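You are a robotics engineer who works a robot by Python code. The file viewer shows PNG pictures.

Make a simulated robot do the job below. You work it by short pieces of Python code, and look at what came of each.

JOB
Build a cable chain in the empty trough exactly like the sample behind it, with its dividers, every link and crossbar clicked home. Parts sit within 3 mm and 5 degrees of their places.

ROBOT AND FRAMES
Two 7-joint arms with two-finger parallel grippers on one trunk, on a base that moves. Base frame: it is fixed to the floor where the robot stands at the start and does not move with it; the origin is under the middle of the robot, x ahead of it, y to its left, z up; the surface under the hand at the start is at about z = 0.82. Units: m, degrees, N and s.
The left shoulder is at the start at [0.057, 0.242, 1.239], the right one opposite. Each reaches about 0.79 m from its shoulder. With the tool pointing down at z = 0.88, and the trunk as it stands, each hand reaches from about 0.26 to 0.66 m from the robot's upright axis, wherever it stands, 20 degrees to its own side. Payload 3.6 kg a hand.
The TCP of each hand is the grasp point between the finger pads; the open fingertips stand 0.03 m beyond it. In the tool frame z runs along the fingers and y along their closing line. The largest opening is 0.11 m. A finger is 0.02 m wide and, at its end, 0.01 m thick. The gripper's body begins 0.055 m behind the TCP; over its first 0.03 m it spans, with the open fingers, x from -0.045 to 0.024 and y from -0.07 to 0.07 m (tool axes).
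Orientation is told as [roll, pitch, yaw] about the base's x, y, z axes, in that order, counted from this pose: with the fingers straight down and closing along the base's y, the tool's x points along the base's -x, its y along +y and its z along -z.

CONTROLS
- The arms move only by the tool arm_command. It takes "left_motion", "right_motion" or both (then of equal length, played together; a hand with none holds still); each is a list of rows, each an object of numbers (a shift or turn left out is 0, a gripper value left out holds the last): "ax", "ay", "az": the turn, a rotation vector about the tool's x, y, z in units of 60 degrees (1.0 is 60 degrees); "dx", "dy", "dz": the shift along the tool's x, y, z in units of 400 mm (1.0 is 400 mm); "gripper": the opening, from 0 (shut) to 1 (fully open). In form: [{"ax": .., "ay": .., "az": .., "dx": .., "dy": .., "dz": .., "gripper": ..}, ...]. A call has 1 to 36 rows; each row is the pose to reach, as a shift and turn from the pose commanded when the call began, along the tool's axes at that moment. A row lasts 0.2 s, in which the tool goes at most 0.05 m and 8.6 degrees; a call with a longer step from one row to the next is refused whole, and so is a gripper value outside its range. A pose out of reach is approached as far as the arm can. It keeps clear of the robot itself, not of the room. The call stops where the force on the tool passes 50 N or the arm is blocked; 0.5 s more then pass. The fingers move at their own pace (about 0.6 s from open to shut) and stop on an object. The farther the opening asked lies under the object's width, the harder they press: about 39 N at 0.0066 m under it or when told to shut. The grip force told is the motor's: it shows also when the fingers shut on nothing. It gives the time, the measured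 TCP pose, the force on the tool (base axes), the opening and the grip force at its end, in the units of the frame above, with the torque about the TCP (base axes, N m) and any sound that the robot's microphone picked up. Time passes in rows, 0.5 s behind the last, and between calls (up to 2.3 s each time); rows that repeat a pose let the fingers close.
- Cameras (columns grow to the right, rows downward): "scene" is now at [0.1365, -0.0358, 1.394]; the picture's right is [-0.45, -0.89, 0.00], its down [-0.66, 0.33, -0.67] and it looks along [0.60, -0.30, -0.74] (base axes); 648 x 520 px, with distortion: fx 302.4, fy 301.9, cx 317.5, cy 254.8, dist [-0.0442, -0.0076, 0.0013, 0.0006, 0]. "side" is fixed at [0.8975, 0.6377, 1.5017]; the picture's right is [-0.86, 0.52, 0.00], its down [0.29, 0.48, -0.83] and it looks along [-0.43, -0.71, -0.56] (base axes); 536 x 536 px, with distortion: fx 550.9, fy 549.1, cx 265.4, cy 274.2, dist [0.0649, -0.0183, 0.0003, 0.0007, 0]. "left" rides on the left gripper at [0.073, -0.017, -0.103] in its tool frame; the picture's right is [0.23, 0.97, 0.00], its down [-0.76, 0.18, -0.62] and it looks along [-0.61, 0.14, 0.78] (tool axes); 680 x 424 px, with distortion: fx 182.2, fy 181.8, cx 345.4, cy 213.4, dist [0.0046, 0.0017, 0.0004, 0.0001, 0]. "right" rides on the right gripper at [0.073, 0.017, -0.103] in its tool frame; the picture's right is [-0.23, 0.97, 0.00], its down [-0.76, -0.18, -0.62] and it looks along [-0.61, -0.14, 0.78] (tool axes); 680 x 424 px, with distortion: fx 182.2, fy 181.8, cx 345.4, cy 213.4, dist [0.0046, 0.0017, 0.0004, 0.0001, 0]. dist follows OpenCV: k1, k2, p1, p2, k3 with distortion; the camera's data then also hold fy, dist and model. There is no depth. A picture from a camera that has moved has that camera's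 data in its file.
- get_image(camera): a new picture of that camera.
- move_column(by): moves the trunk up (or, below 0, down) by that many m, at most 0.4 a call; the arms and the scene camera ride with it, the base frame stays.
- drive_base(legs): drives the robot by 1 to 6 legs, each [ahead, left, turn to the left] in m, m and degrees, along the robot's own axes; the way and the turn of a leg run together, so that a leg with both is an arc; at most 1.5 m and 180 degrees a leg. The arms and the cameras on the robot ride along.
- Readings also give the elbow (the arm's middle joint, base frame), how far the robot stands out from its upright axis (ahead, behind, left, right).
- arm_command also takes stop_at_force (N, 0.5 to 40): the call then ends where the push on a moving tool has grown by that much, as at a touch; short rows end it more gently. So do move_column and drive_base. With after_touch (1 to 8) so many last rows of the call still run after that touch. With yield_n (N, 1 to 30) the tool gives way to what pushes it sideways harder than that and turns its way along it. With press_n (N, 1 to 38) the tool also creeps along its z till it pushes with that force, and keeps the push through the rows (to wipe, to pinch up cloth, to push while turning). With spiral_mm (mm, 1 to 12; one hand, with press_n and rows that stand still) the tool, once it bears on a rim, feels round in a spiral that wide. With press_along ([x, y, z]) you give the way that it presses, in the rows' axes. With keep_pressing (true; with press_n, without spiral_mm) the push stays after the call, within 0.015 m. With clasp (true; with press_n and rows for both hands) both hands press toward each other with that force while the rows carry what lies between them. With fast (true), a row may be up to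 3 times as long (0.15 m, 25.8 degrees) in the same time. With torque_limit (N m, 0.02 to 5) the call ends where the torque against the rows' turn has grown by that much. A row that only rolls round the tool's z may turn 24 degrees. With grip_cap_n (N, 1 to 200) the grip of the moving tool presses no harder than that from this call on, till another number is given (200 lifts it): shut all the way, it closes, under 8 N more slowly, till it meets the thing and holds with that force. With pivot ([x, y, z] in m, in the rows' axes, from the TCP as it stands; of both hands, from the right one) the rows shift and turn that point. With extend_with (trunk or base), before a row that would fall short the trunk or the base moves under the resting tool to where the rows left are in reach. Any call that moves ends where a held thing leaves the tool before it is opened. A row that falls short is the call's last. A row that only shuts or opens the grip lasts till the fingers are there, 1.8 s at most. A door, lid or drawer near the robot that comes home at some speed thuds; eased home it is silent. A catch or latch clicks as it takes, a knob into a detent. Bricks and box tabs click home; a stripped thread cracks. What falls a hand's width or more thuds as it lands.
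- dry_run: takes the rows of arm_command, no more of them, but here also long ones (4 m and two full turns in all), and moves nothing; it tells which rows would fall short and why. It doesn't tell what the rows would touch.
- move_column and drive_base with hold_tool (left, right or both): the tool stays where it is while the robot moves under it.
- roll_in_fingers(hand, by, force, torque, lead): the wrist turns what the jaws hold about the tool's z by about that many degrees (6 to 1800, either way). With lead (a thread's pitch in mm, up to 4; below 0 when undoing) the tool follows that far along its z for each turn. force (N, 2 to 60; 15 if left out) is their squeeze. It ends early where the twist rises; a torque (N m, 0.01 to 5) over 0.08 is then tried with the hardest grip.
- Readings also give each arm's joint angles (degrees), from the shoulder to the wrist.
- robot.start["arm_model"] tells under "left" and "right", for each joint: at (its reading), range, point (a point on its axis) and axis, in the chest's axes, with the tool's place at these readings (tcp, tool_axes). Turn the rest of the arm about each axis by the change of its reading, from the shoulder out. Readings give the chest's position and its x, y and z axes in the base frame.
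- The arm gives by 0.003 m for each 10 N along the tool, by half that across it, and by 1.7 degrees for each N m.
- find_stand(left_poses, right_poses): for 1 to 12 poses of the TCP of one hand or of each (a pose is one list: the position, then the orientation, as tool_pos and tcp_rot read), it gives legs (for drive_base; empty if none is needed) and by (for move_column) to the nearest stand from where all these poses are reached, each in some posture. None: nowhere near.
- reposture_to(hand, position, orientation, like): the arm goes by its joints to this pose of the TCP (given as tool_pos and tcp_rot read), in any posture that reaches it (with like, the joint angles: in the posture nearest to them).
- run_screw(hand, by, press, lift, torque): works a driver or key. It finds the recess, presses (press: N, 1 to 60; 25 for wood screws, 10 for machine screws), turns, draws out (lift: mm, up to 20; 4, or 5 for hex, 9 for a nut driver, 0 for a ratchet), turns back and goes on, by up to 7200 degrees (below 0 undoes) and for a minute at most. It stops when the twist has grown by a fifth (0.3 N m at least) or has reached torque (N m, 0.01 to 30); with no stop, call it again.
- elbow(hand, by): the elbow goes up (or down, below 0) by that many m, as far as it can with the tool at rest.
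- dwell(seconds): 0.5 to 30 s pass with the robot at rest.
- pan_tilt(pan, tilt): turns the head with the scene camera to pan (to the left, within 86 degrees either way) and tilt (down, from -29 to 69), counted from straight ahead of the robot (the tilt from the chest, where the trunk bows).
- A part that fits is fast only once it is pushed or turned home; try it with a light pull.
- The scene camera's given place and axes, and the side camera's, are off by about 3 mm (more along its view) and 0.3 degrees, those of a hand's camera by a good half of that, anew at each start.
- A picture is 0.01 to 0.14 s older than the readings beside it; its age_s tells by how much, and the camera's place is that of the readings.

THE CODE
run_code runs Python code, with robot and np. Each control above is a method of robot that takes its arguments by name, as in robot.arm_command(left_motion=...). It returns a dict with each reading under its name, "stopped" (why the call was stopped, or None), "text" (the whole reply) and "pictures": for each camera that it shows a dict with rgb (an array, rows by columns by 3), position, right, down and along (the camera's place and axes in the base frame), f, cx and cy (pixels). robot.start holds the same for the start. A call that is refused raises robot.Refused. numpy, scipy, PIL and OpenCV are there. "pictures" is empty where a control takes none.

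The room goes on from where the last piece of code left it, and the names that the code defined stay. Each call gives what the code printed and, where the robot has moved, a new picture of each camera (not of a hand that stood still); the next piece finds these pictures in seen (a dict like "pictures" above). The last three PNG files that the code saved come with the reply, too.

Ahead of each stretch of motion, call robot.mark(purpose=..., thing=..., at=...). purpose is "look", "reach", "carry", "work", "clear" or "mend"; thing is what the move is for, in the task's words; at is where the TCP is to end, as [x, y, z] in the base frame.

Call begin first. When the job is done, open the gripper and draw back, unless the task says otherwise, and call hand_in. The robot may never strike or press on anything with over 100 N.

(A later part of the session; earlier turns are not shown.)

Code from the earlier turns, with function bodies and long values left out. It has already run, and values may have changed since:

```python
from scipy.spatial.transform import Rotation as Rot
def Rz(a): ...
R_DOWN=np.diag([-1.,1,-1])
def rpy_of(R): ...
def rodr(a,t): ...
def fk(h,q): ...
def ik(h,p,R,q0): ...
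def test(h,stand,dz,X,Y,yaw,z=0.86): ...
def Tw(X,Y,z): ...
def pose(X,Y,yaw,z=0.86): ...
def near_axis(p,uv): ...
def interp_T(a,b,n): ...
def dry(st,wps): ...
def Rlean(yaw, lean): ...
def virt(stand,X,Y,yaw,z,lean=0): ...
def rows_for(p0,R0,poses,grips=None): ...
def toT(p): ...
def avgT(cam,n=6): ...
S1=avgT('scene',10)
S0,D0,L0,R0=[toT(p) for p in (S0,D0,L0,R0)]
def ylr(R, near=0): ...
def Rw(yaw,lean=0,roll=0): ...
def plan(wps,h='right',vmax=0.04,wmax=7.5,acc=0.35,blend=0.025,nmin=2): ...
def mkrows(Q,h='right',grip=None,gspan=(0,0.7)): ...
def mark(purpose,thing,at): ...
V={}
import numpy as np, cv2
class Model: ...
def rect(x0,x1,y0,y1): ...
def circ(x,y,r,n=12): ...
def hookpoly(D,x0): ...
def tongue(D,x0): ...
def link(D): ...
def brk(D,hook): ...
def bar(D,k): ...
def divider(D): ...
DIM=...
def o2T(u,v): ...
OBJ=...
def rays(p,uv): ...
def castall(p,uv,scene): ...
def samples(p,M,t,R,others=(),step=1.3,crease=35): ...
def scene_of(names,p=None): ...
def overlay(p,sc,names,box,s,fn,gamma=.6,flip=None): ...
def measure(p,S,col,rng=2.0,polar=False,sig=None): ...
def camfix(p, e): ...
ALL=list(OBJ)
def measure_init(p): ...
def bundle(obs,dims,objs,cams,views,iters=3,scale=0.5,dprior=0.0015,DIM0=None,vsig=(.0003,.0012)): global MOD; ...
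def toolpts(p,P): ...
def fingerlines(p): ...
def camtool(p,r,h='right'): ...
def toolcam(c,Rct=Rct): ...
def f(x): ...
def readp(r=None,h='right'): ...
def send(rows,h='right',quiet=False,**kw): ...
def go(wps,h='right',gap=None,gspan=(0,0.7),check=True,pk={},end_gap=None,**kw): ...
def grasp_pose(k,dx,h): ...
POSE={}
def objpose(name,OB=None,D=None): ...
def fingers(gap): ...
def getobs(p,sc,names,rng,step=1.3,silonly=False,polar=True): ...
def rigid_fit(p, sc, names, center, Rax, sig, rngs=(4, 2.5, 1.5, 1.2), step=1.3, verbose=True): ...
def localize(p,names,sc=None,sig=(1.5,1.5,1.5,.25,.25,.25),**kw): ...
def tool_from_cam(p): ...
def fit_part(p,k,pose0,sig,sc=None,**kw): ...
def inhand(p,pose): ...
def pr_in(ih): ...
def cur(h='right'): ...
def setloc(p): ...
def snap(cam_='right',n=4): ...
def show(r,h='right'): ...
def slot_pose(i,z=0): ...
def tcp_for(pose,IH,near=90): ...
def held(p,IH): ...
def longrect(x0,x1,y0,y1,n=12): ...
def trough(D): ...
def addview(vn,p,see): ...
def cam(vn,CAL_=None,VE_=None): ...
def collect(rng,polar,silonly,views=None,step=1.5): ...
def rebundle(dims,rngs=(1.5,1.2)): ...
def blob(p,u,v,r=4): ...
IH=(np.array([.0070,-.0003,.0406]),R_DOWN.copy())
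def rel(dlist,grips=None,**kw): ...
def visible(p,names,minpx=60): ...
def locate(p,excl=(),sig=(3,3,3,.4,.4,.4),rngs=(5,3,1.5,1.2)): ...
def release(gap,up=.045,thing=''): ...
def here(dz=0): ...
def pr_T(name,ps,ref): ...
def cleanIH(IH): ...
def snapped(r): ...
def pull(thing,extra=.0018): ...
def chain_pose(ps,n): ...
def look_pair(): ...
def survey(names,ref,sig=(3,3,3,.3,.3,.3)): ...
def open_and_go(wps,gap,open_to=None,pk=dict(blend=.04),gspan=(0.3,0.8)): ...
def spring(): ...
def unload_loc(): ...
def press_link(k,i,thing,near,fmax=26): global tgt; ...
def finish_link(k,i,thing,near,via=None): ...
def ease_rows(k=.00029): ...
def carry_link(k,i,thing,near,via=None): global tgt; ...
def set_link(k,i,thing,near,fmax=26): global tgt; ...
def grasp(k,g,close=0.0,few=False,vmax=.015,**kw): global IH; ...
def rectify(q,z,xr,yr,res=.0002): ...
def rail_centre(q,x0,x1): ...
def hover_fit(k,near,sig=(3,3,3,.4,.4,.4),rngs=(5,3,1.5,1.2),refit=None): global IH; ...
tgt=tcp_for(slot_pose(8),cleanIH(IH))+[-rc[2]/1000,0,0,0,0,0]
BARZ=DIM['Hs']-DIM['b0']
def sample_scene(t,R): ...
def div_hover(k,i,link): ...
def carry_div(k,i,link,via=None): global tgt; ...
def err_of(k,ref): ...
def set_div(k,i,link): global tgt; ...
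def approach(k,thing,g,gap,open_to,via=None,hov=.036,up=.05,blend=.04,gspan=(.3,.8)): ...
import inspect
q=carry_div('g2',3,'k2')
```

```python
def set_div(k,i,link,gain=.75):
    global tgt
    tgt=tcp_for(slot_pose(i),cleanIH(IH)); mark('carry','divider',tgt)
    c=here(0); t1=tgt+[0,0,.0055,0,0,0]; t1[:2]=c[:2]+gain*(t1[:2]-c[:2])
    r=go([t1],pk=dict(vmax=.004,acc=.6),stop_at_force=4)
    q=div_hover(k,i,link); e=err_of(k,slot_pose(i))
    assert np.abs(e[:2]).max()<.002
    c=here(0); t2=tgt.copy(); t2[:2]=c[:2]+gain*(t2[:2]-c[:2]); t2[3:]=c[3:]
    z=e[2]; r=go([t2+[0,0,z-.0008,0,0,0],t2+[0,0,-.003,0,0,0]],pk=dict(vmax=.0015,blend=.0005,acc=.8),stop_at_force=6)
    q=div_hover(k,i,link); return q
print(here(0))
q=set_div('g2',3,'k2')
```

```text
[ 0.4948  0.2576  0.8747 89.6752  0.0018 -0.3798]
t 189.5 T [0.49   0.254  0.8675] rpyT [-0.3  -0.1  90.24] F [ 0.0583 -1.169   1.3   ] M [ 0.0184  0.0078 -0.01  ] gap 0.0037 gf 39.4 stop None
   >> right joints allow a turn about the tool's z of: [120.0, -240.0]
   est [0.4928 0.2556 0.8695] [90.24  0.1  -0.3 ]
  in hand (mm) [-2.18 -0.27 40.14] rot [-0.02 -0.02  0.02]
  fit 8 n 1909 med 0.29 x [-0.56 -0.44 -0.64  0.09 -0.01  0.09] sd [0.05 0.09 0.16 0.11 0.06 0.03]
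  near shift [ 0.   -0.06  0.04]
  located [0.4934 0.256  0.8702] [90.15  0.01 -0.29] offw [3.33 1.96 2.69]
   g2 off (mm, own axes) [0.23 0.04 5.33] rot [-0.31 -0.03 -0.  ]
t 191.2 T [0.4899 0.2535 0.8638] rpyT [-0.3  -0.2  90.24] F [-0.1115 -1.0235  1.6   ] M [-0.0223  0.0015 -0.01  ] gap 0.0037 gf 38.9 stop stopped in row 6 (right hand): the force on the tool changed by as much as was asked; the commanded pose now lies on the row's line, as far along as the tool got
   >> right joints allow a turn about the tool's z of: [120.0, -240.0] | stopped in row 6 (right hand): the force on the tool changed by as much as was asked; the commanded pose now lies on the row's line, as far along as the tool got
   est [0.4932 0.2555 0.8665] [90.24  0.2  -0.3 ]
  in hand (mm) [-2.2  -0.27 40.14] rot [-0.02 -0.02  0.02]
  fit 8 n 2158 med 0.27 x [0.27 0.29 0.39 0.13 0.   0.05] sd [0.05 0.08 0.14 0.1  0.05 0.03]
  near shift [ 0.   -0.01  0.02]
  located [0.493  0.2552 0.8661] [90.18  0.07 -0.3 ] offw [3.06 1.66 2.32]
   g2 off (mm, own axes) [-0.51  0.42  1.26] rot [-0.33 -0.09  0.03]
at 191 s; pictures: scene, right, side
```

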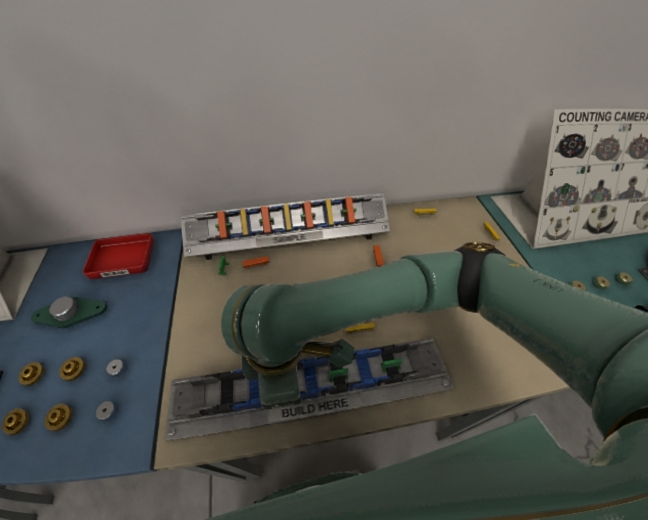

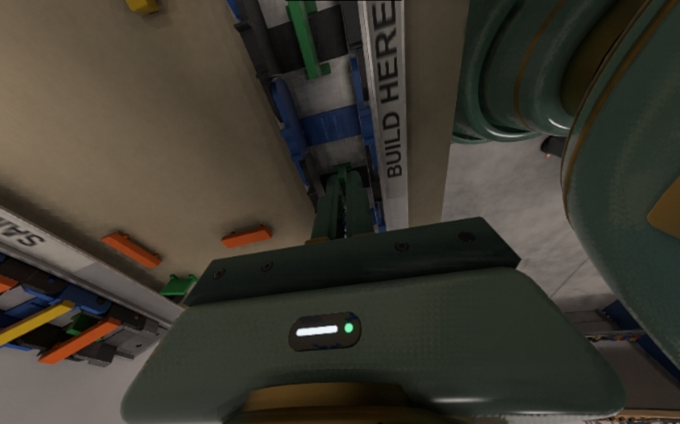

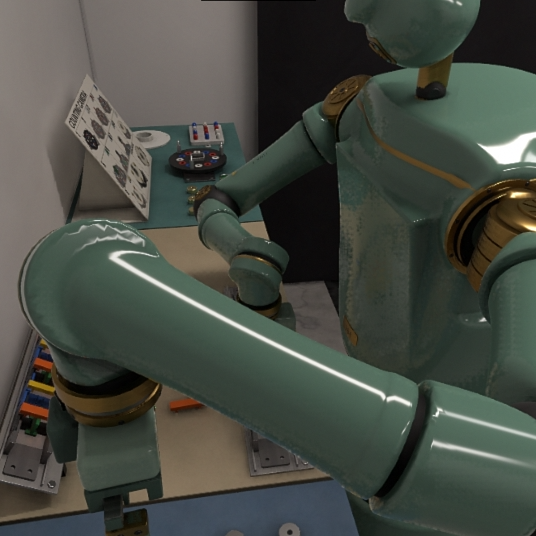

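```python
r=rel([(.0003,.0003,0)]*4,press_n=7)
q=div_hover('g2',3,'k2')
overlay(q,scene_of(ALL,q),['g2','k2','b2','g3','k3'],(270,0,410,220),6,'a.png')
```

```text
t 192.1 T [0.4904 0.2537 0.8637] rpyT [-0.1  -0.2  90.34] F [ 0.4367 -1.5522  6.6   ] M [-0.0247  0.033   0.01  ] gap 0.0037 gf 38.4 stop None
   >> right joints allow a turn about the tool's z of: [120.0, -240.0]
   est [0.4934 0.2554 0.866 ] [90.34  0.2  -0.1 ]
  in hand (mm) [-2.17 -0.28 40.14] rot [-0.02 -0.02  0.02]
  fit 8 n 2080 med 0.28 x [ 0.03 -0.09 -0.02  0.11  0.01  0.02] sd [0.05 0.08 0.14 0.1  0.05 0.03]
  near shift [0.04 0.04 0.01]
  located [0.4934 0.2555 0.8661] [90.32  0.09 -0.11] offw [3.07 1.78 2.36]
   g2 off (mm, own axes) [-0.2   0.09  1.2 ] rot [-0.13 -0.1   0.16]
at 192 s; pictures: scene, side, a.png
```

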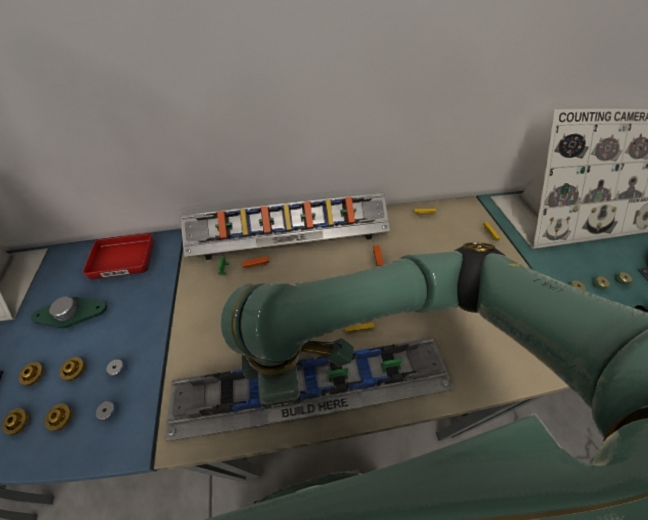

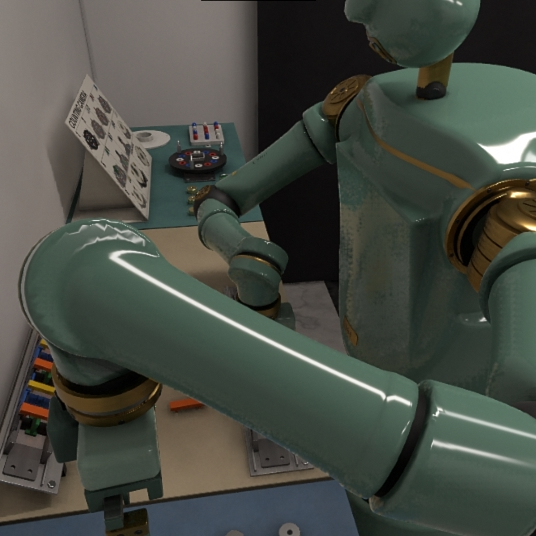

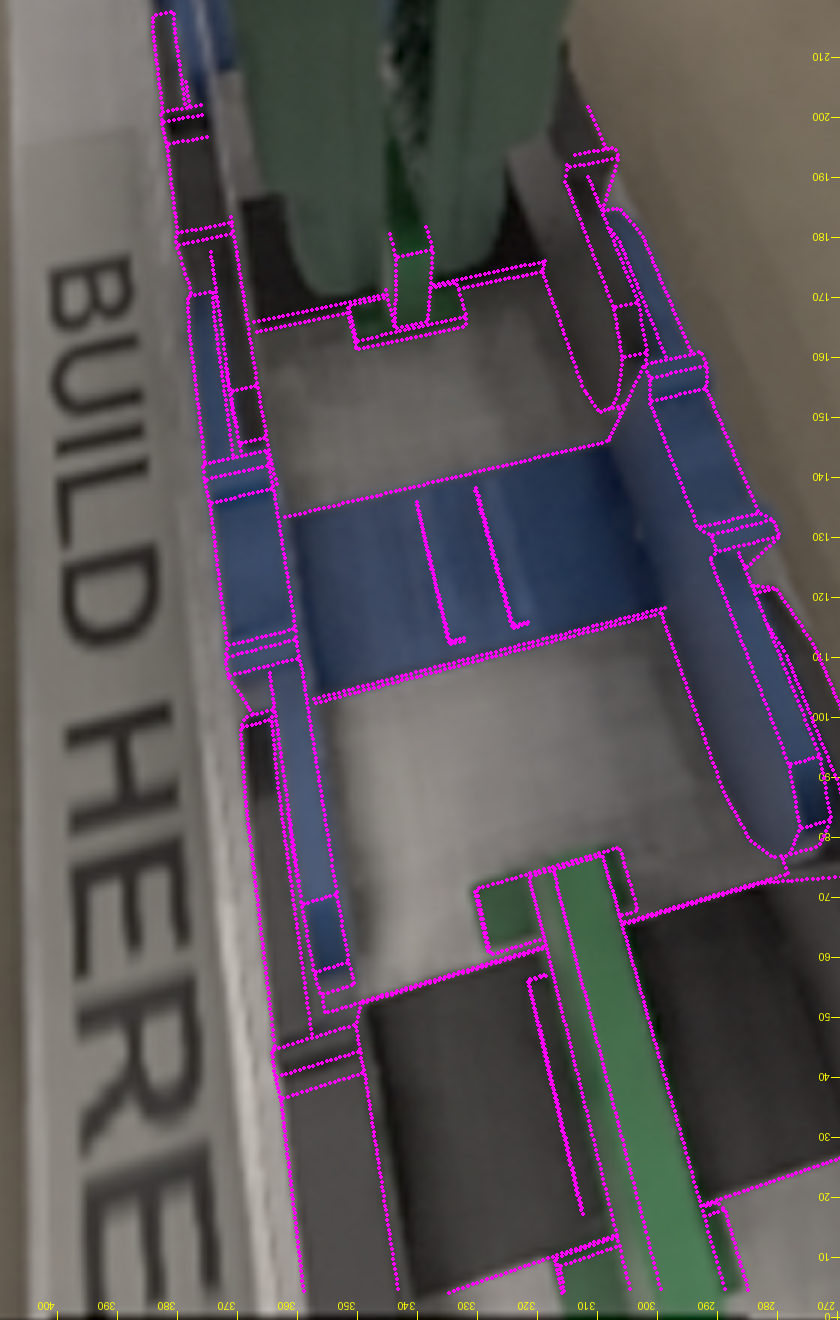

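```python
def tryp(wps):
    Q=plan(wps); rows=mkrows(Q,'right'); return robot.dry_run(right_motion=rows)['text']
g=grasp_pose('g1',0,.0125)
for yaw in(-12,168):
  for lean in (0,6,10,15):
    G=np.r_[g[:3],yaw,lean,0]
    tx=tryp([here(.045),G+[0,0,.046,0,0,0],G]); print(yaw,lean,tx[:420].replace('\n',' | '))
```

```text
-12 0 right hand would fall short: row 17, 18, 19 (row 17: joint 2 at its end (1 is at the shoulder); short by 0.012 m and 2.0 degrees; the last pose is in reach with the trunk moved by -0.15 m; with extend_with the robot looks for a place from which the rows are in reach)
-12 6 right hand would fall short: row 19 (row 19: joint 2 at its end (1 is at the shoulder); short by 0.008 m and 0.0 degrees; the last pose is in reach with the trunk moved by -0.15 m; with extend_with the robot looks for a place from which the rows are in reach)
-12 10 every row is in reach
-12 15 every row is in reach
168 0 right hand would fall short: row 14, 15, 16 (row 14: joint 2 at its end (1 is at the shoulder); short by 0.019 m and 3.0 degrees; the last pose is in reach with the trunk moved by -0.15 m; with extend_with the robot looks for a place from which the rows are in reach)
168 6 right hand would fall short: row 13, 14, 15, 16 (row 13: joint 2 at its end (1 is at the shoulder); short by 0.008 m and 2.0 degrees; the last pose is in reach with the trunk moved by -0.2 m; with extend_with the robot looks for a place from which the rows are in reach)
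168 10 right hand would fall short: row 13, 14, 15, 16 (row 13: joint 2 at its end (1 is at the shoulder); short by 0.014 m and 4.0 degrees; the last pose is in reach with the trunk moved by -0.2 m; with extend_with the robot looks for a place from which the rows are in reach)
168 15 right hand would fall short: row 13, 14, 15, 16 (row 13: joint 2 at its end (1 is at the shoulder); short by 0.021 m and 5.0 degrees; the last pose is in reach with the trunk moved by -0.25 m; with extend_with the robot looks for a place from which the rows are in reach)
at 192 s; pictures: scene, side
```

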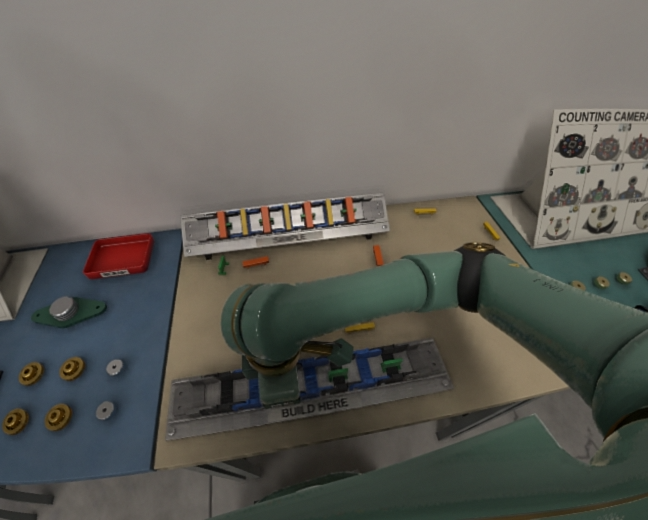

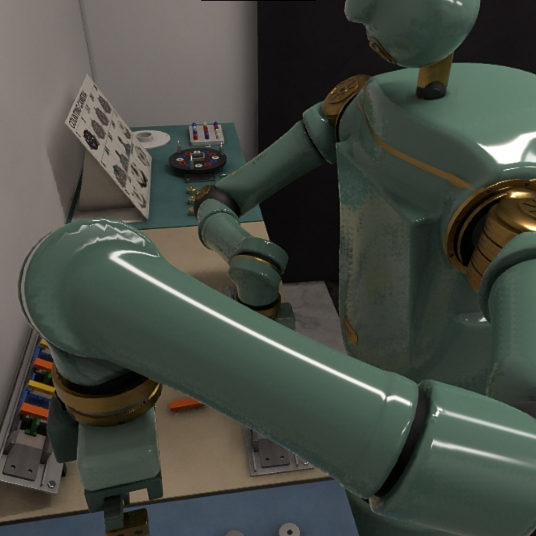

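```python
POSE['g2']=slot_pose(3)
def gpl(k,dx,h,lean,zc,flip=0):
    # grasp pose with lean: the finger's axis passes the part's middle at height zc
    g=grasp_pose(k,0,h); yaw=g[3]+flip; L=np.radians(lean); zt=h+.030*np.cos(L); a=np.radians(yaw); d=dx-(zt-zc)*np.tan(L)
    return np.array([g[0]+d*np.cos(a),g[1]+d*np.sin(a),DIM['ZT']+zt,yaw,lean,0])
G=gpl('g1',0,.0125,14,.018); print(G, Rw(*G[3:])[:,2])
q=approach('g1','divider',G,.024,.014,hov=.028,up=.045,blend=.02,gspan=(.4,.8))
overlay(q,scene_of(ALL,q),['g1'],(290,110,400,220),7,'a.png')
```

```text
[  0.7521   0.3638   0.8627 -11.81    14.       0.    ] [ 0.2368 -0.0495 -0.9703]
t 198.1 T [0.749  0.3612 0.8871] rpyT [ -0.2  -13.8  -11.46] F [-0.4463  0.0291 -0.7   ] M [-0.0155  0.0369 -0.04  ] gap 0.0237 gf 0.1 stop None
   >> right joints allow a turn about the tool's z of: [70.0, -270.0]
   est [0.7521 0.363  0.8895] [-11.46  13.8   -0.2 ]
  fit ['g1', 'o1'] n 327 med 0.14 x [ 0.77 -1.7  -0.57  0.03  0.01  0.04] sd [0.59 0.28 0.78 0.29 0.38 0.19]
   g1 off (mm, own axes) [ 0.03 -0.    0.  ] rot [0.   0.   0.03]
  located [0.7513 0.3647 0.89  ] [-11.5   13.82  -0.22] offw [2.3  3.48 2.92]
  to go [ 0.0008 -0.0009 -0.0274 -0.3139  0.1823  0.2246]
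at 198 s; pictures: scene, right, side, a.png
```

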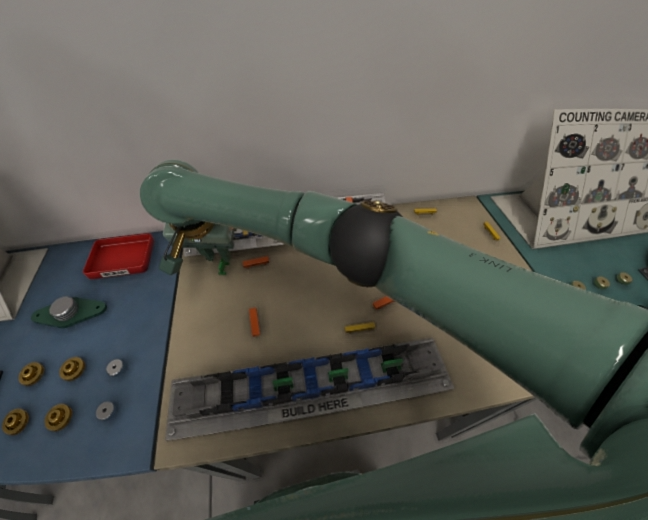

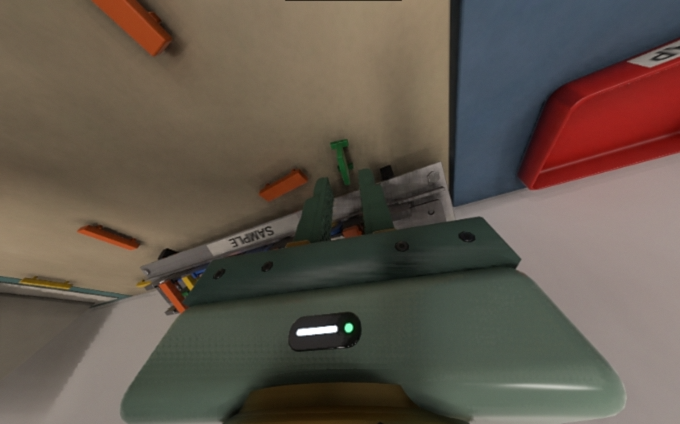

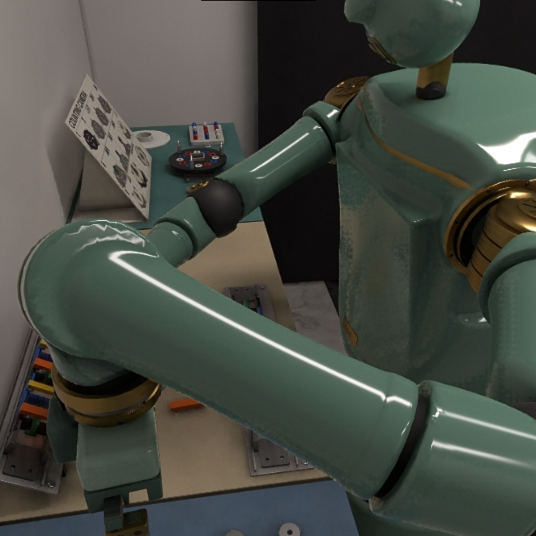

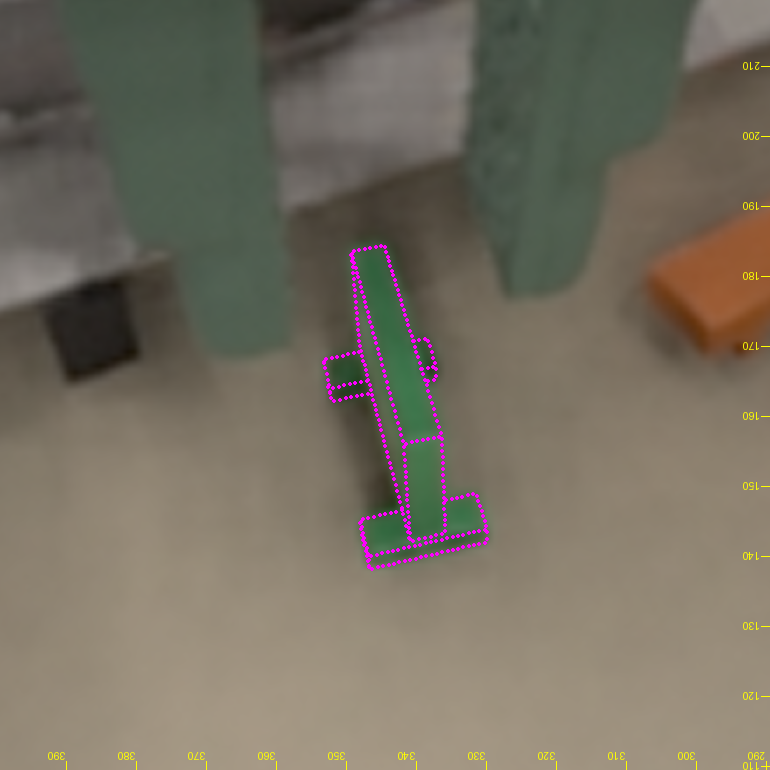

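```python
q=grasp('g1',gpl('g1',0,.0125,14,.018),few=True,vmax=.008)
overlay(q,scene_of(ALL,q),['g1'],(300,130,390,220),8,'a.png')
```

```text
t 200.1 T [0.7481 0.3617 0.861 ] rpyT [  0.1  -14.2  -12.16] F [0.1212 0.4851 0.8   ] M [ 0.0024 -0.0315 -0.02  ] gap 0.0038 gf 38.7 stop None
   >> right joints allow a turn about the tool's z of: [70.0, -270.0]
   est [0.7504 0.3652 0.8639] [-12.16  14.2    0.1 ]
  fit ['g1', 'o1'] n 271 med 0.16 x [-0.53  0.89  0.81 -0.05  0.01 -0.04] sd [0.49 0.26 0.66 0.24 0.29 0.18]
  located [0.751  0.3643 0.8631] [-12.14  14.2    0.15] offw [2.83 2.59 2.12]
  fit ['g1'] n 99 med 0.18 x [-0.   -0.06  0.06  0.    0.01  0.03] sd [0.64 0.24 0.86 0.44 0.49 0.48]
  in hand (mm) [ 3.4  -0.36 42.47] rot [ 0.01 14.21  0.03]
at 200 s; pictures: scene, right, side, a.png
```

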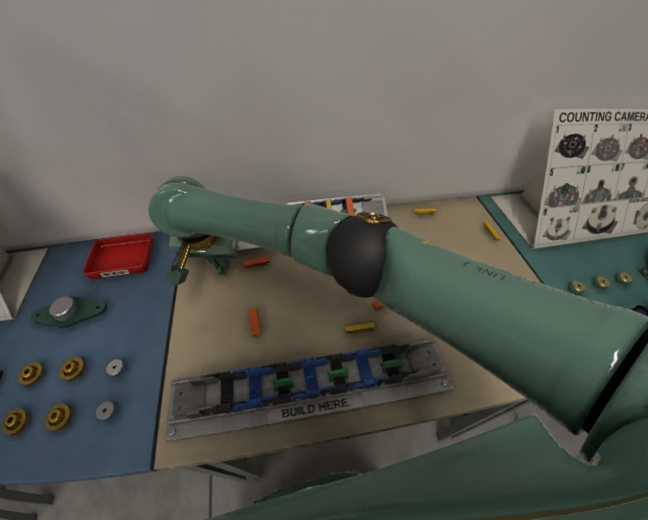

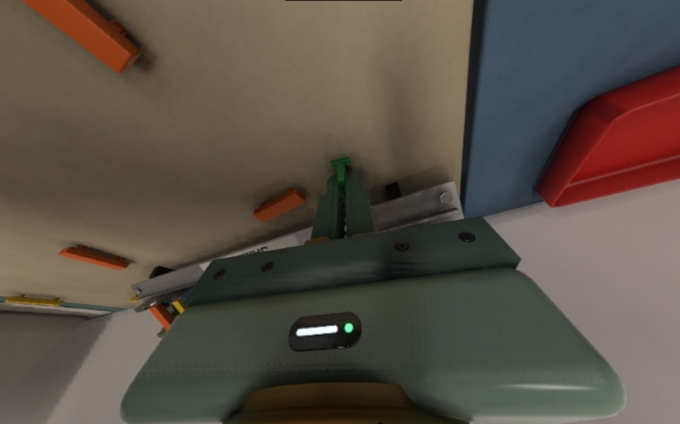

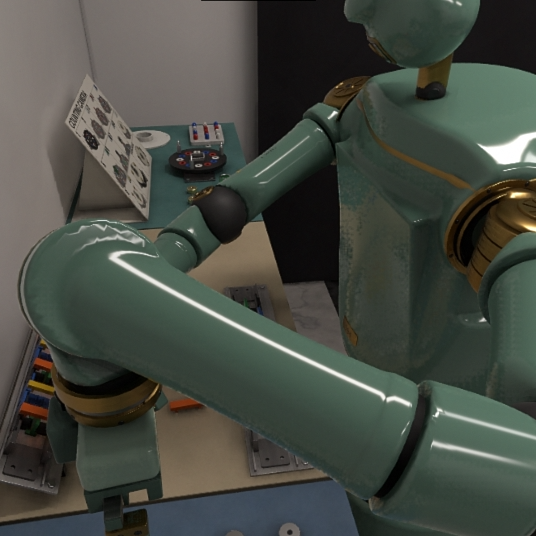

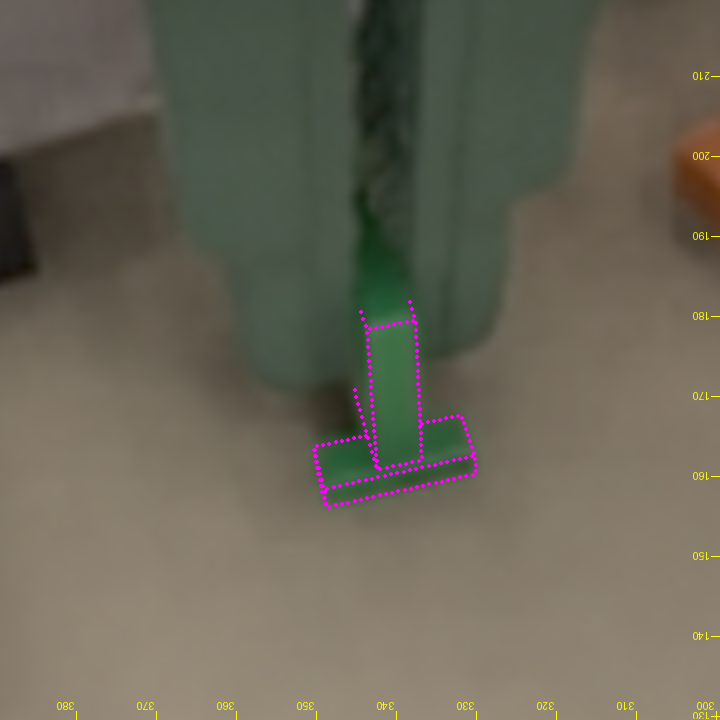

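```python
q=carry_div('g1',1,'k1')
ps=fit_part(q,'g2',slot_pose(3),(1,1,1.5,1,1,1),rngs=(2,1.2),verbose=False); pr_T('g2',ps,slot_pose(3))
overlay(q,scene_of(ALL,q),['g1','k1','b1','g2','k2'],(270,0,410,220),6,'a.png')
```

```text
t 205.1 T [0.4934 0.34   0.8752] rpyT [ -0.1  -14.2   90.24] F [-0.6063 -0.3639  0.9   ] M [ 0.0354 -0.0068 -0.02  ] gap 0.0037 gf 38.7 stop None
   >> right joints allow a turn about the tool's z of: [120.0, -210.0]
   est [0.4963 0.3426 0.8773] [90.24 14.2  -0.1 ]
  in hand (mm) [ 3.67 -0.16 42.43] rot [ 0.03 14.21  0.  ]
  fit 7 n 2116 med 0.25 x [ 0.65  1.38 -0.57 -0.03 -0.21  0.06] sd [0.04 0.09 0.13 0.11 0.03 0.03]
  near shift [ 0.01 -0.05  0.06]
  located [0.4956 0.3412 0.8779] [90.12 14.23  0.11] offw [2.18 1.18 2.73]
   g1 off (mm, own axes) [-1.65 -2.29 11.21] rot [ 0.11 -0.02  0.  ]
   g2 off (mm, own axes) [-0.06  0.01  0.67] rot [1.01 0.01 0.16]
at 205 s; pictures: scene, right, side, a.png
```

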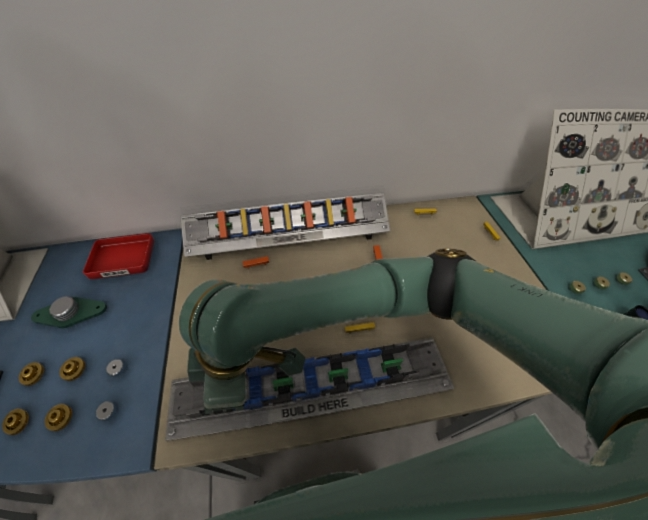

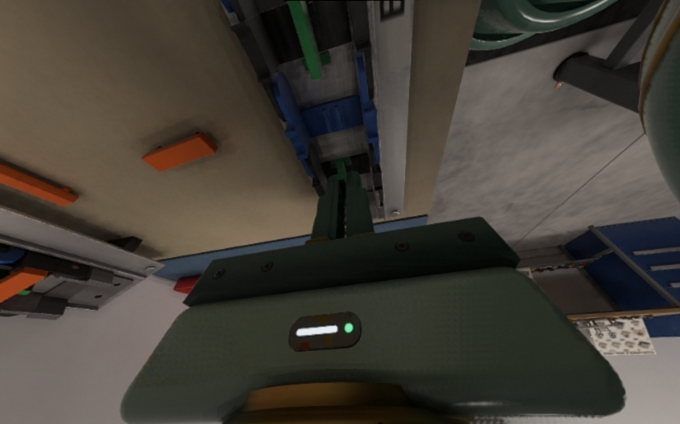

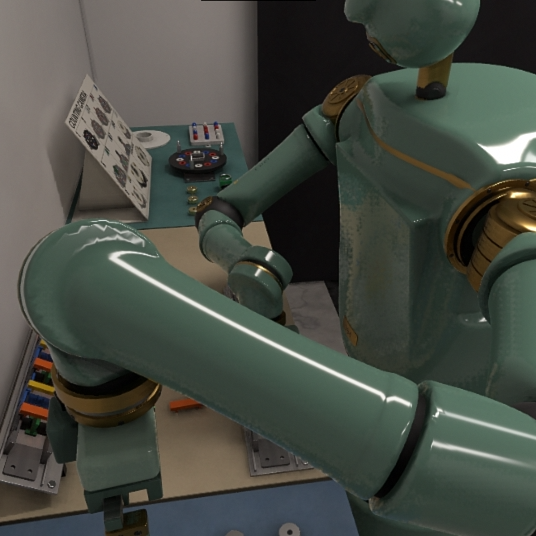

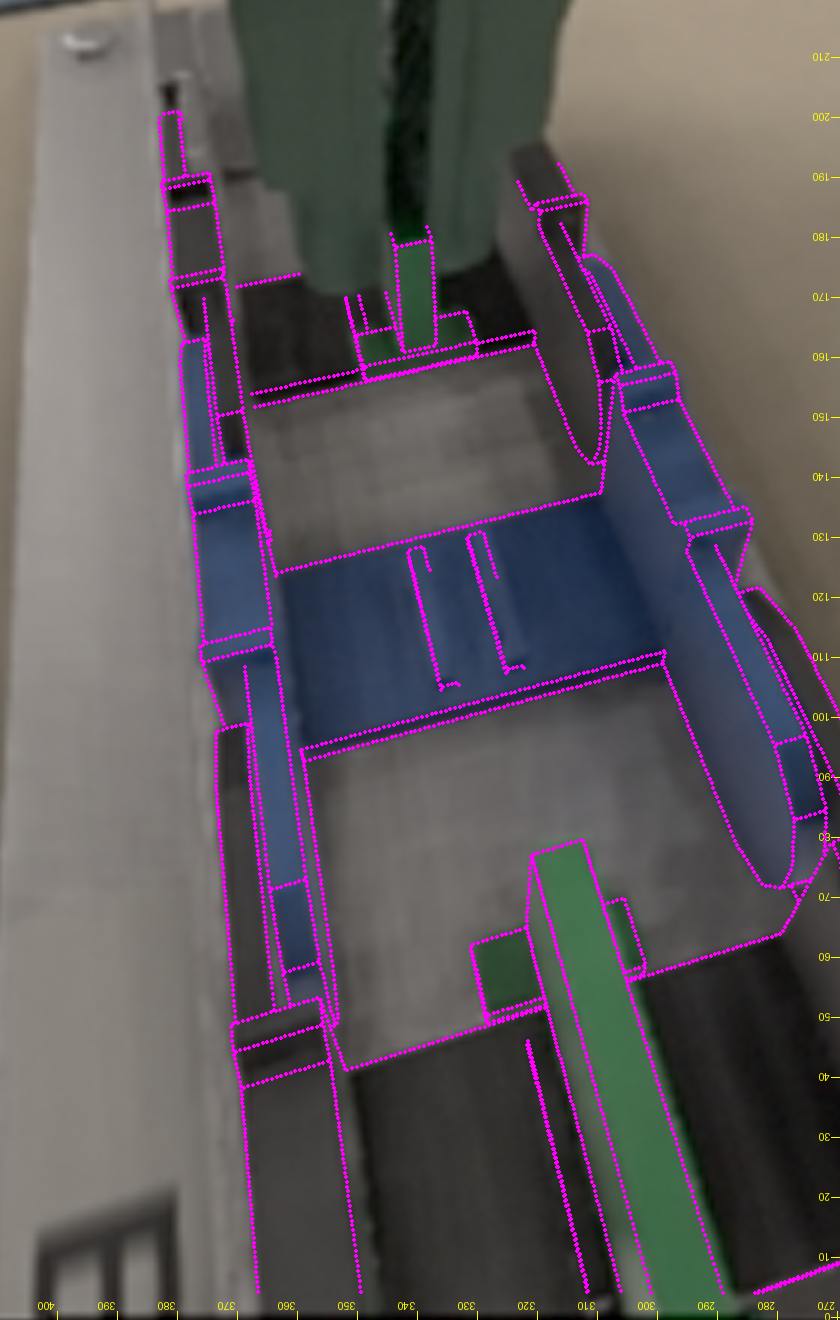

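```python
q=set_div('g1',1,'k1')
```

```text
t 206.2 T [0.4913 0.3421 0.8704] rpyT [  0.   -14.2   90.24] F [ 0.6015 -0.3977 -1.    ] M [-0.0024  0.0315  0.    ] gap 0.0037 gf 39.2 stop None
   >> right joints allow a turn about the tool's z of: [120.0, -210.0]
   est [0.4935 0.3433 0.8731] [90.24 14.2   0.  ]
  in hand (mm) [ 3.32 -0.19 42.48] rot [ 0.04 14.23  0.02]
  fit 7 n 2267 med 0.25 x [-0.81  1.14  1.19 -0.04 -0.17  0.08] sd [0.04 0.08 0.12 0.1  0.03 0.02]
  near shift [0.   0.04 0.01]
  located [0.4943 0.3422 0.8719] [90.12 14.24  0.17] offw [2.99 0.07 1.55]
   g1 off (mm, own axes) [-0.6  -0.96  5.22] rot [ 0.17 -0.03  0.01]
t 208.3 T [0.4902 0.3425 0.8638] rpyT [  0.   -14.3   90.14] F [0.7807 3.0415 1.3   ] M [ 0.0301 -0.0199  0.03  ] gap 0.0037 gf 39.0 stop stopped in row 7 (right hand): the force on the tool changed by as much as was asked; the commanded pose now lies on the row's line, as far along as the tool got
   >> right joints allow a turn about the tool's z of: [130.0, -210.0] | stopped in row 7 (right hand): the force on the tool changed by as much as was asked; the commanded pose now lies on the row's line, as far along as the tool got
   est [0.4932 0.3426 0.8653] [90.14 14.3   0.  ]
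  in hand (mm) [ 3.26 -0.46 42.48] rot [ 0.04 14.23  0.06]
  fit 7 n 2142 med 0.26 x [ 0.09  0.3  -1.36 -0.02 -0.07 -0.01] sd [0.04 0.07 0.13 0.1  0.03 0.02]
  near shift [0.05 0.03 0.02]
  located [0.4931 0.3423 0.8667] [90.14 14.32  0.07] offw [ 2.93 -0.22  2.92]
   g1 off (mm, own axes) [-0.43  0.17  0.  ] rot [ 0.07 -0.1   0.  ]
at 208 s; pictures: scene, right, side
```

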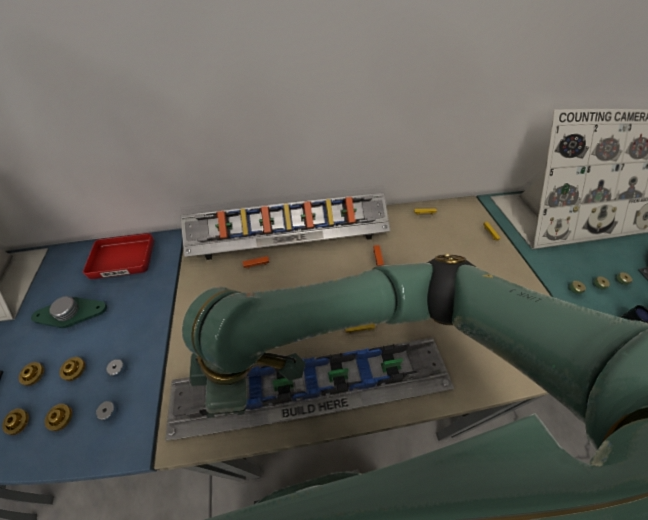

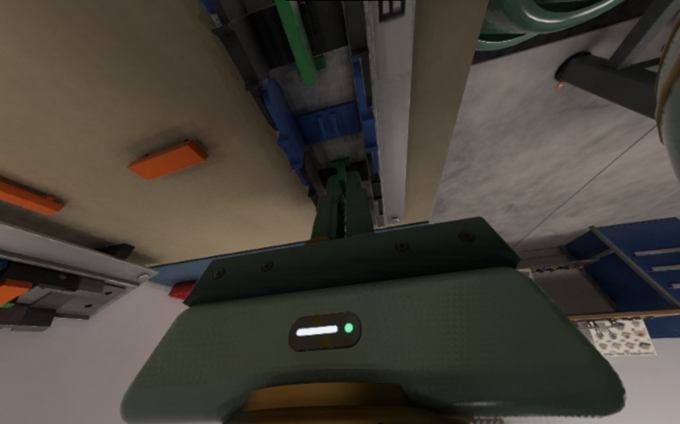

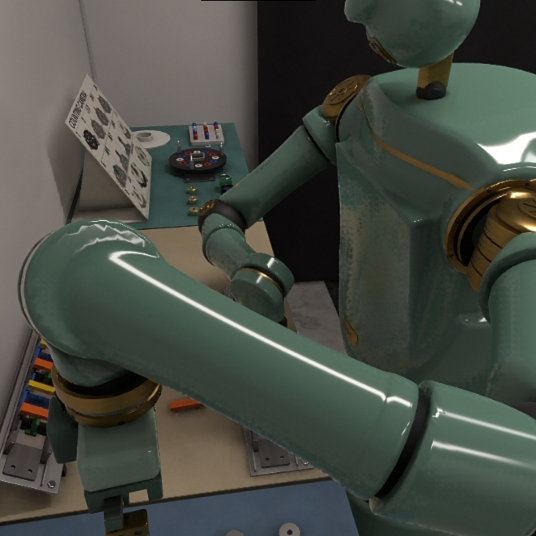

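```python
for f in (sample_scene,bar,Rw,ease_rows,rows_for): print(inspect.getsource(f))
print(S0 if np.size(S0)<30 else type(S0), S1 if np.size(S1)<30 else type(S1), BARZ)
for n in ('ts','Rs','ts2','Rs2'): print(n,globals()[n])
for yaw in (0,180):
  for i in (1,4,7):
    t=slot_pose(i)[0]; G=np.array([t[0],t[1],.8247+.0264+.03,yaw,0,0])
    tx=tryp([here(.045),G+[0,0,.03,0,0,0],G]); print(yaw,i,tx[:300].replace('\n',' | '))
```

```text
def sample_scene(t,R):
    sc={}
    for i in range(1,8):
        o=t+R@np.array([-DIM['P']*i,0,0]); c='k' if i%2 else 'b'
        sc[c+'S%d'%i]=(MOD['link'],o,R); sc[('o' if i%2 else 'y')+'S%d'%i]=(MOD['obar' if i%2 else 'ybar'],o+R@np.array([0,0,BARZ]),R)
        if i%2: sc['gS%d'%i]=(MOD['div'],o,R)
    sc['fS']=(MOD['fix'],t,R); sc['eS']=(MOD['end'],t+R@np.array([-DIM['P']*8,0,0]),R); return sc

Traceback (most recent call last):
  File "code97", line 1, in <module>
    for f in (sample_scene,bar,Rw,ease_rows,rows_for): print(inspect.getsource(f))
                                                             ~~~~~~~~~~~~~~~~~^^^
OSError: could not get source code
at 208 s; pictures: none, as the robot has not moved
```

```python
print(BARZ)
for n in ('ts','Rs','ts2','Rs2'): print(n,globals()[n])
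for yaw in (0,180):
  for i in (1,4,7):
    t=slot_pose(i)[0]; G=np.array([t[0],t[1],.8247+.0264+.03,yaw,0,0])
    tx=tryp([here(.045),G+[0,0,.03,0,0,0],G]); print(yaw,i,tx[:300].replace('\n',' | '))
```

```text
0.019467754245862473
ts [0.8319 0.3967 0.8741]
Rs [[-0.0027 -0.8204 -0.5718]
 [ 1.     -0.0039  0.001 ]
 [-0.0031 -0.5718  0.8204]]
ts2 [0.831  0.3965 0.8749]
Rs2 [[-0.0079 -0.8209 -0.5711]
 [ 1.     -0.0051 -0.0064]
 [ 0.0023 -0.5711  0.8209]]
0 1 every row is in reach
0 4 every row is in reach
0 7 every row is in reach
180 1 every row is in reach
180 4 every row is in reach
180 7 every row is in reach
at 208 s; pictures: scene, side
```

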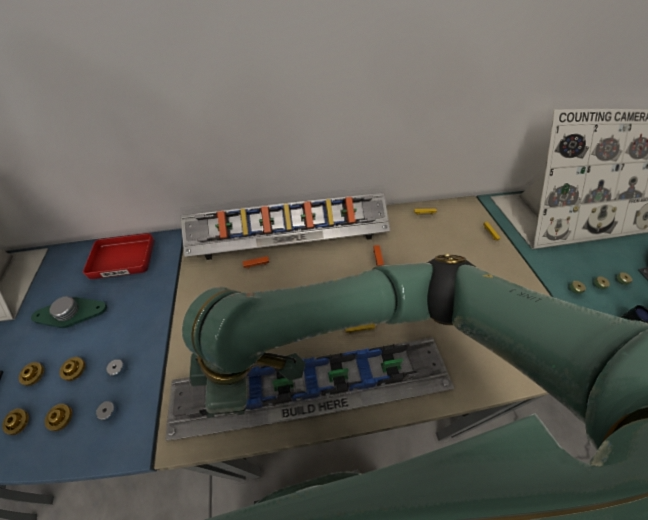

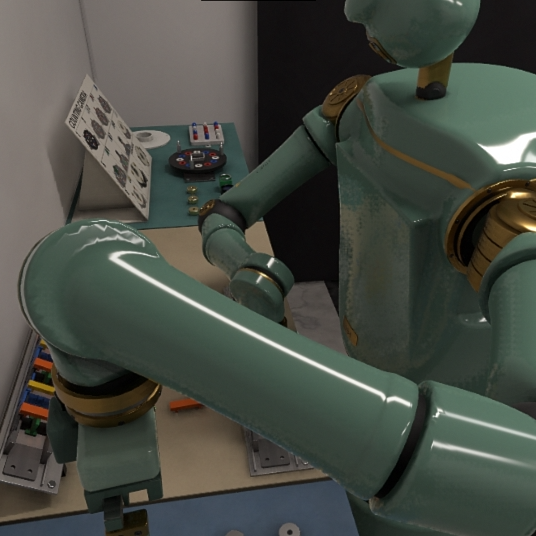

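```python
POSE['g1']=slot_pose(1)
def gbar(k,yaw_add,h=.0073,lean=0,roll=0):
    o=OBJ[k]; R=Rw(o[3]+yaw_add,lean,roll)
    # the point of the finger axis at the middle of the overlap lies in the bar's middle
    tip=np.array([o[1],o[2],DIM['ZT']+h]); zc=(h+.012)/2-h
    tip[:2]+=R[:2,2]*zc
    return np.r_[tip-R[:,2]*.030,o[3]+yaw_add,lean,roll]
G=gbar('o2',-90); print(G)
q=approach('o2','orange crossbar',G,.030,.014,hov=.022,up=.045,blend=.02,gspan=(.4,.8))
overlay(q,scene_of(ALL,q),['o2'],(290,100,400,220),8,'a.png')
```

```text
[0.6155 0.3006 0.8583 4.4612 0.     0.    ]
t 212.3 T [0.614  0.2985 0.8775] rpyT [-0.4   0.3   4.94] F [-0.8537 -0.034   0.4   ] M [ 0.0131 -0.0053  0.    ] gap 0.0295 gf 0.1 stop None
   >> right joints allow a turn about the tool's z of: [60.0, -300.0]
   est [0.6169 0.2983 0.8804] [ 4.94 -0.3  -0.4 ]
  fit 7 n 1905 med 0.3 x [ 0.71 -3.51  0.45  0.08  0.06  0.29] sd [0.1  0.09 0.26 0.06 0.07 0.03]
   o2 off (mm, own axes) [-0.19  0.12 -0.  ] rot [ 0.    0.   -0.14]
  located [0.6162 0.3018 0.88  ] [ 4.65 -0.24 -0.49] offw [2.24 3.3  2.46]
  to go [-0.0007 -0.0012 -0.0216 -0.1851  0.2444  0.4856]
at 212 s; pictures: scene, right, side, a.png
```

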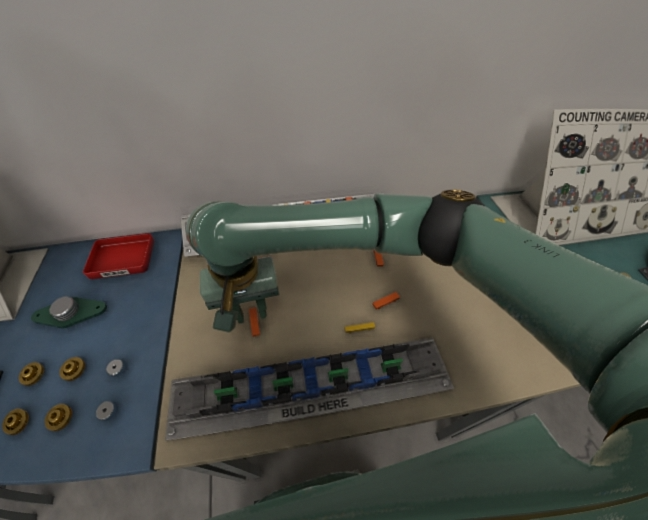

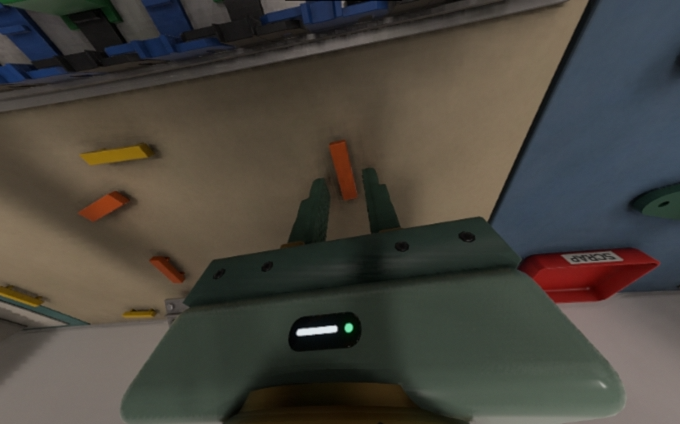

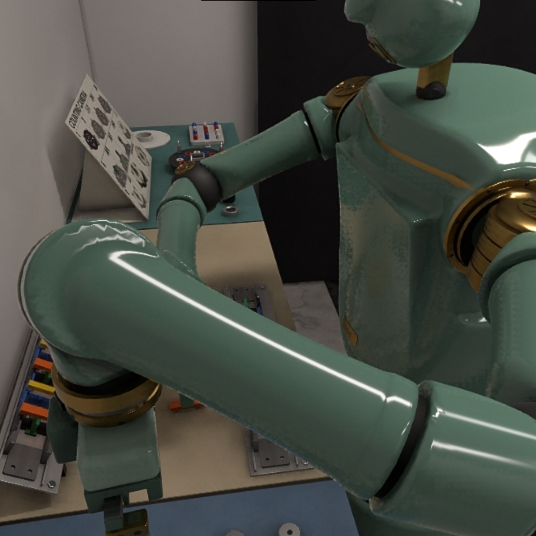

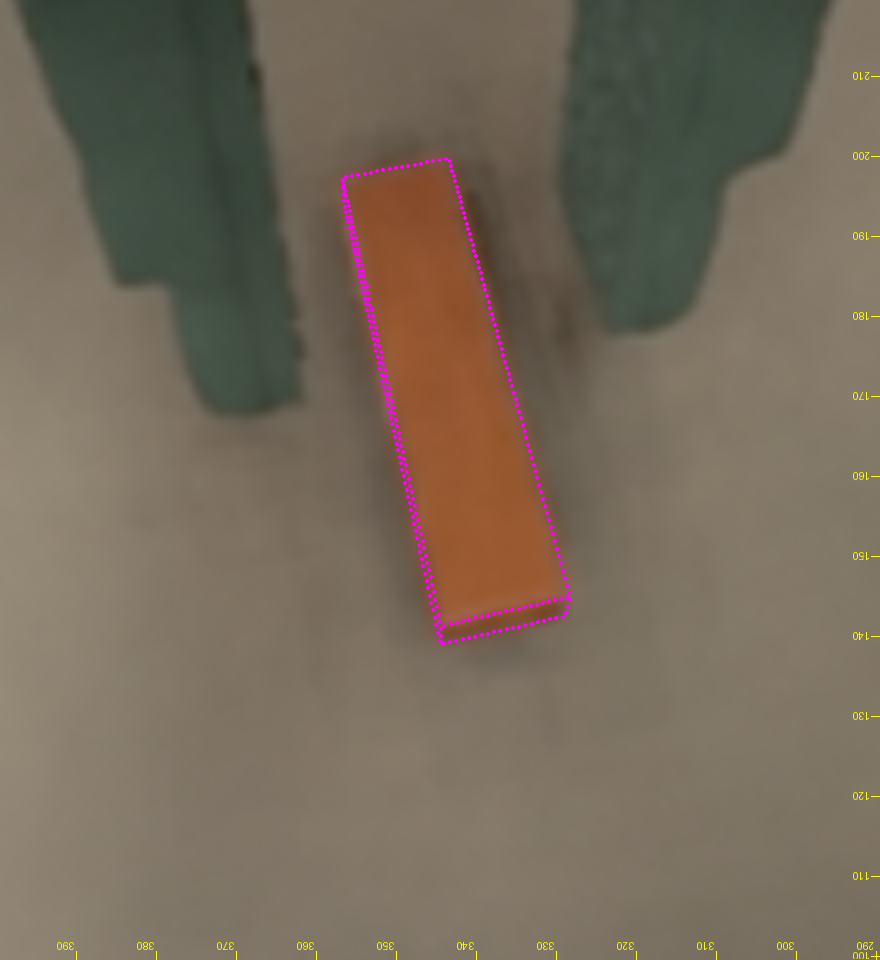

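```python
def cleanB(IH,keep=True):
    M=R_DOWN@IH[1]; s=90*np.sign(np.arctan2(M[1,0],M[0,0])); e=Rot.from_matrix(M@Rz(-s)).as_euler('xyz',degrees=True)
    p=e[1] if keep else 0
    return np.array(IH[0]),R_DOWN@Rot.from_euler('y',p,degrees=True).as_matrix()@Rz(s)
def grasp_bar(k,G,few=False,tol=.0009):
    global IH
    c=cur()[0]; mid=G.copy(); mid[2]=max(G[2]+.010,c[2]-.010)
    go([mid,G+[0,0,.0005,0,0,0]],pk=dict(vmax=.008,acc=.5,blend=.01))
    p=snap(); q=locate(p,sig=(2,2,2,.3,.3,.3)); setloc(q); V[k+'low']=q
    d=G[:3]-q['tcp']; print('  to go',np.round(1000*d,2))
    if abs(d[2])>tol: rel([(0,0,d[2]),(0,0,d[2]),(0,0,d[2])],grips=[None,None,0])
    else: rel([(0,0,0)],grips=[0])
    p=snap(); q=locate(p,excl=[] if few else [k],sig=(2,2,2,.3,.3,.3)); setloc(q); V[k+'g']=q
    t,R=inhand(q,objpose(k)); ih=cleanB((t,R)); top=ih[0]+ih[1]@np.array([0,0,.009]); ih[0][1]+=-.0003-top[1]
    ps=fit_part(q,k,held(q,ih),(.5,1.5,1.0 if few else .4,.5,.5,.5),rngs=(2.5,1.5,1.2)); IH=inhand(q,ps); pr_in(IH); POSE[k]=ps
    print('  tip over the bar base %.1f mm'%(1000*(IH[0][2]-.030)))
    return q
q=grasp_bar('o2',gbar('o2',-90))
overlay(q,scene_of(ALL,q),['o2'],(290,120,400,240),8,'a.png')
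```

```text
t 213.7 T [0.6118 0.2979 0.8576] rpyT [-0.1  -0.4   4.44] F [-0.3008  0.1989  0.    ] M [ 0.0223 -0.0015  0.02  ] gap 0.0295 gf 0.0 stop None
   >> right joints allow a turn about the tool's z of: [60.0, -290.0]
   est [0.6141 0.3012 0.8601] [ 4.44  0.4  -0.1 ]
  fit 5 n 1185 med 0.35 x [ 0.55  0.36  0.65 -0.03  0.16  0.3 ] sd [0.11 0.11 0.26 0.07 0.08 0.03]
  located [0.6135 0.3009 0.8594] [ 4.14  0.56 -0.08] offw [1.7  2.95 1.81]
  to go [ 1.9  -0.46 -1.06]
t 214.8 T [0.6125 0.2996 0.8562] rpyT [ 0.2  -0.3   4.34] F [ 0.9944 -0.5577 -0.6   ] M [-0.0209  0.0238 -0.02  ] gap 0.0128 gf 39.4 stop None
   >> right joints allow a turn about the tool's z of: [60.0, -290.0]
   est [0.6142 0.3026 0.858 ] [4.34 0.3  0.2 ]
  fit 4 n 991 med 0.3 x [0.74 1.7  0.18 0.03 0.4  0.09] sd [0.15 0.14 0.53 0.12 0.09 0.05]
  located [0.6135 0.3009 0.8578] [4.25 0.7  0.14] offw [0.96 1.25 1.63]
  fit ['o2'] n 94 med 0.18 x [ 0.    0.14  0.02 -0.06  0.04  0.14] sd [0.18 0.27 0.38 0.47 0.49 0.38]
  in hand (mm) [-1.32 -0.3  36.78] rot [ 0.64  0.04 90.14]
  tip over the bar base 6.8 mm
at 215 s; pictures: scene, right, side, a.png
```

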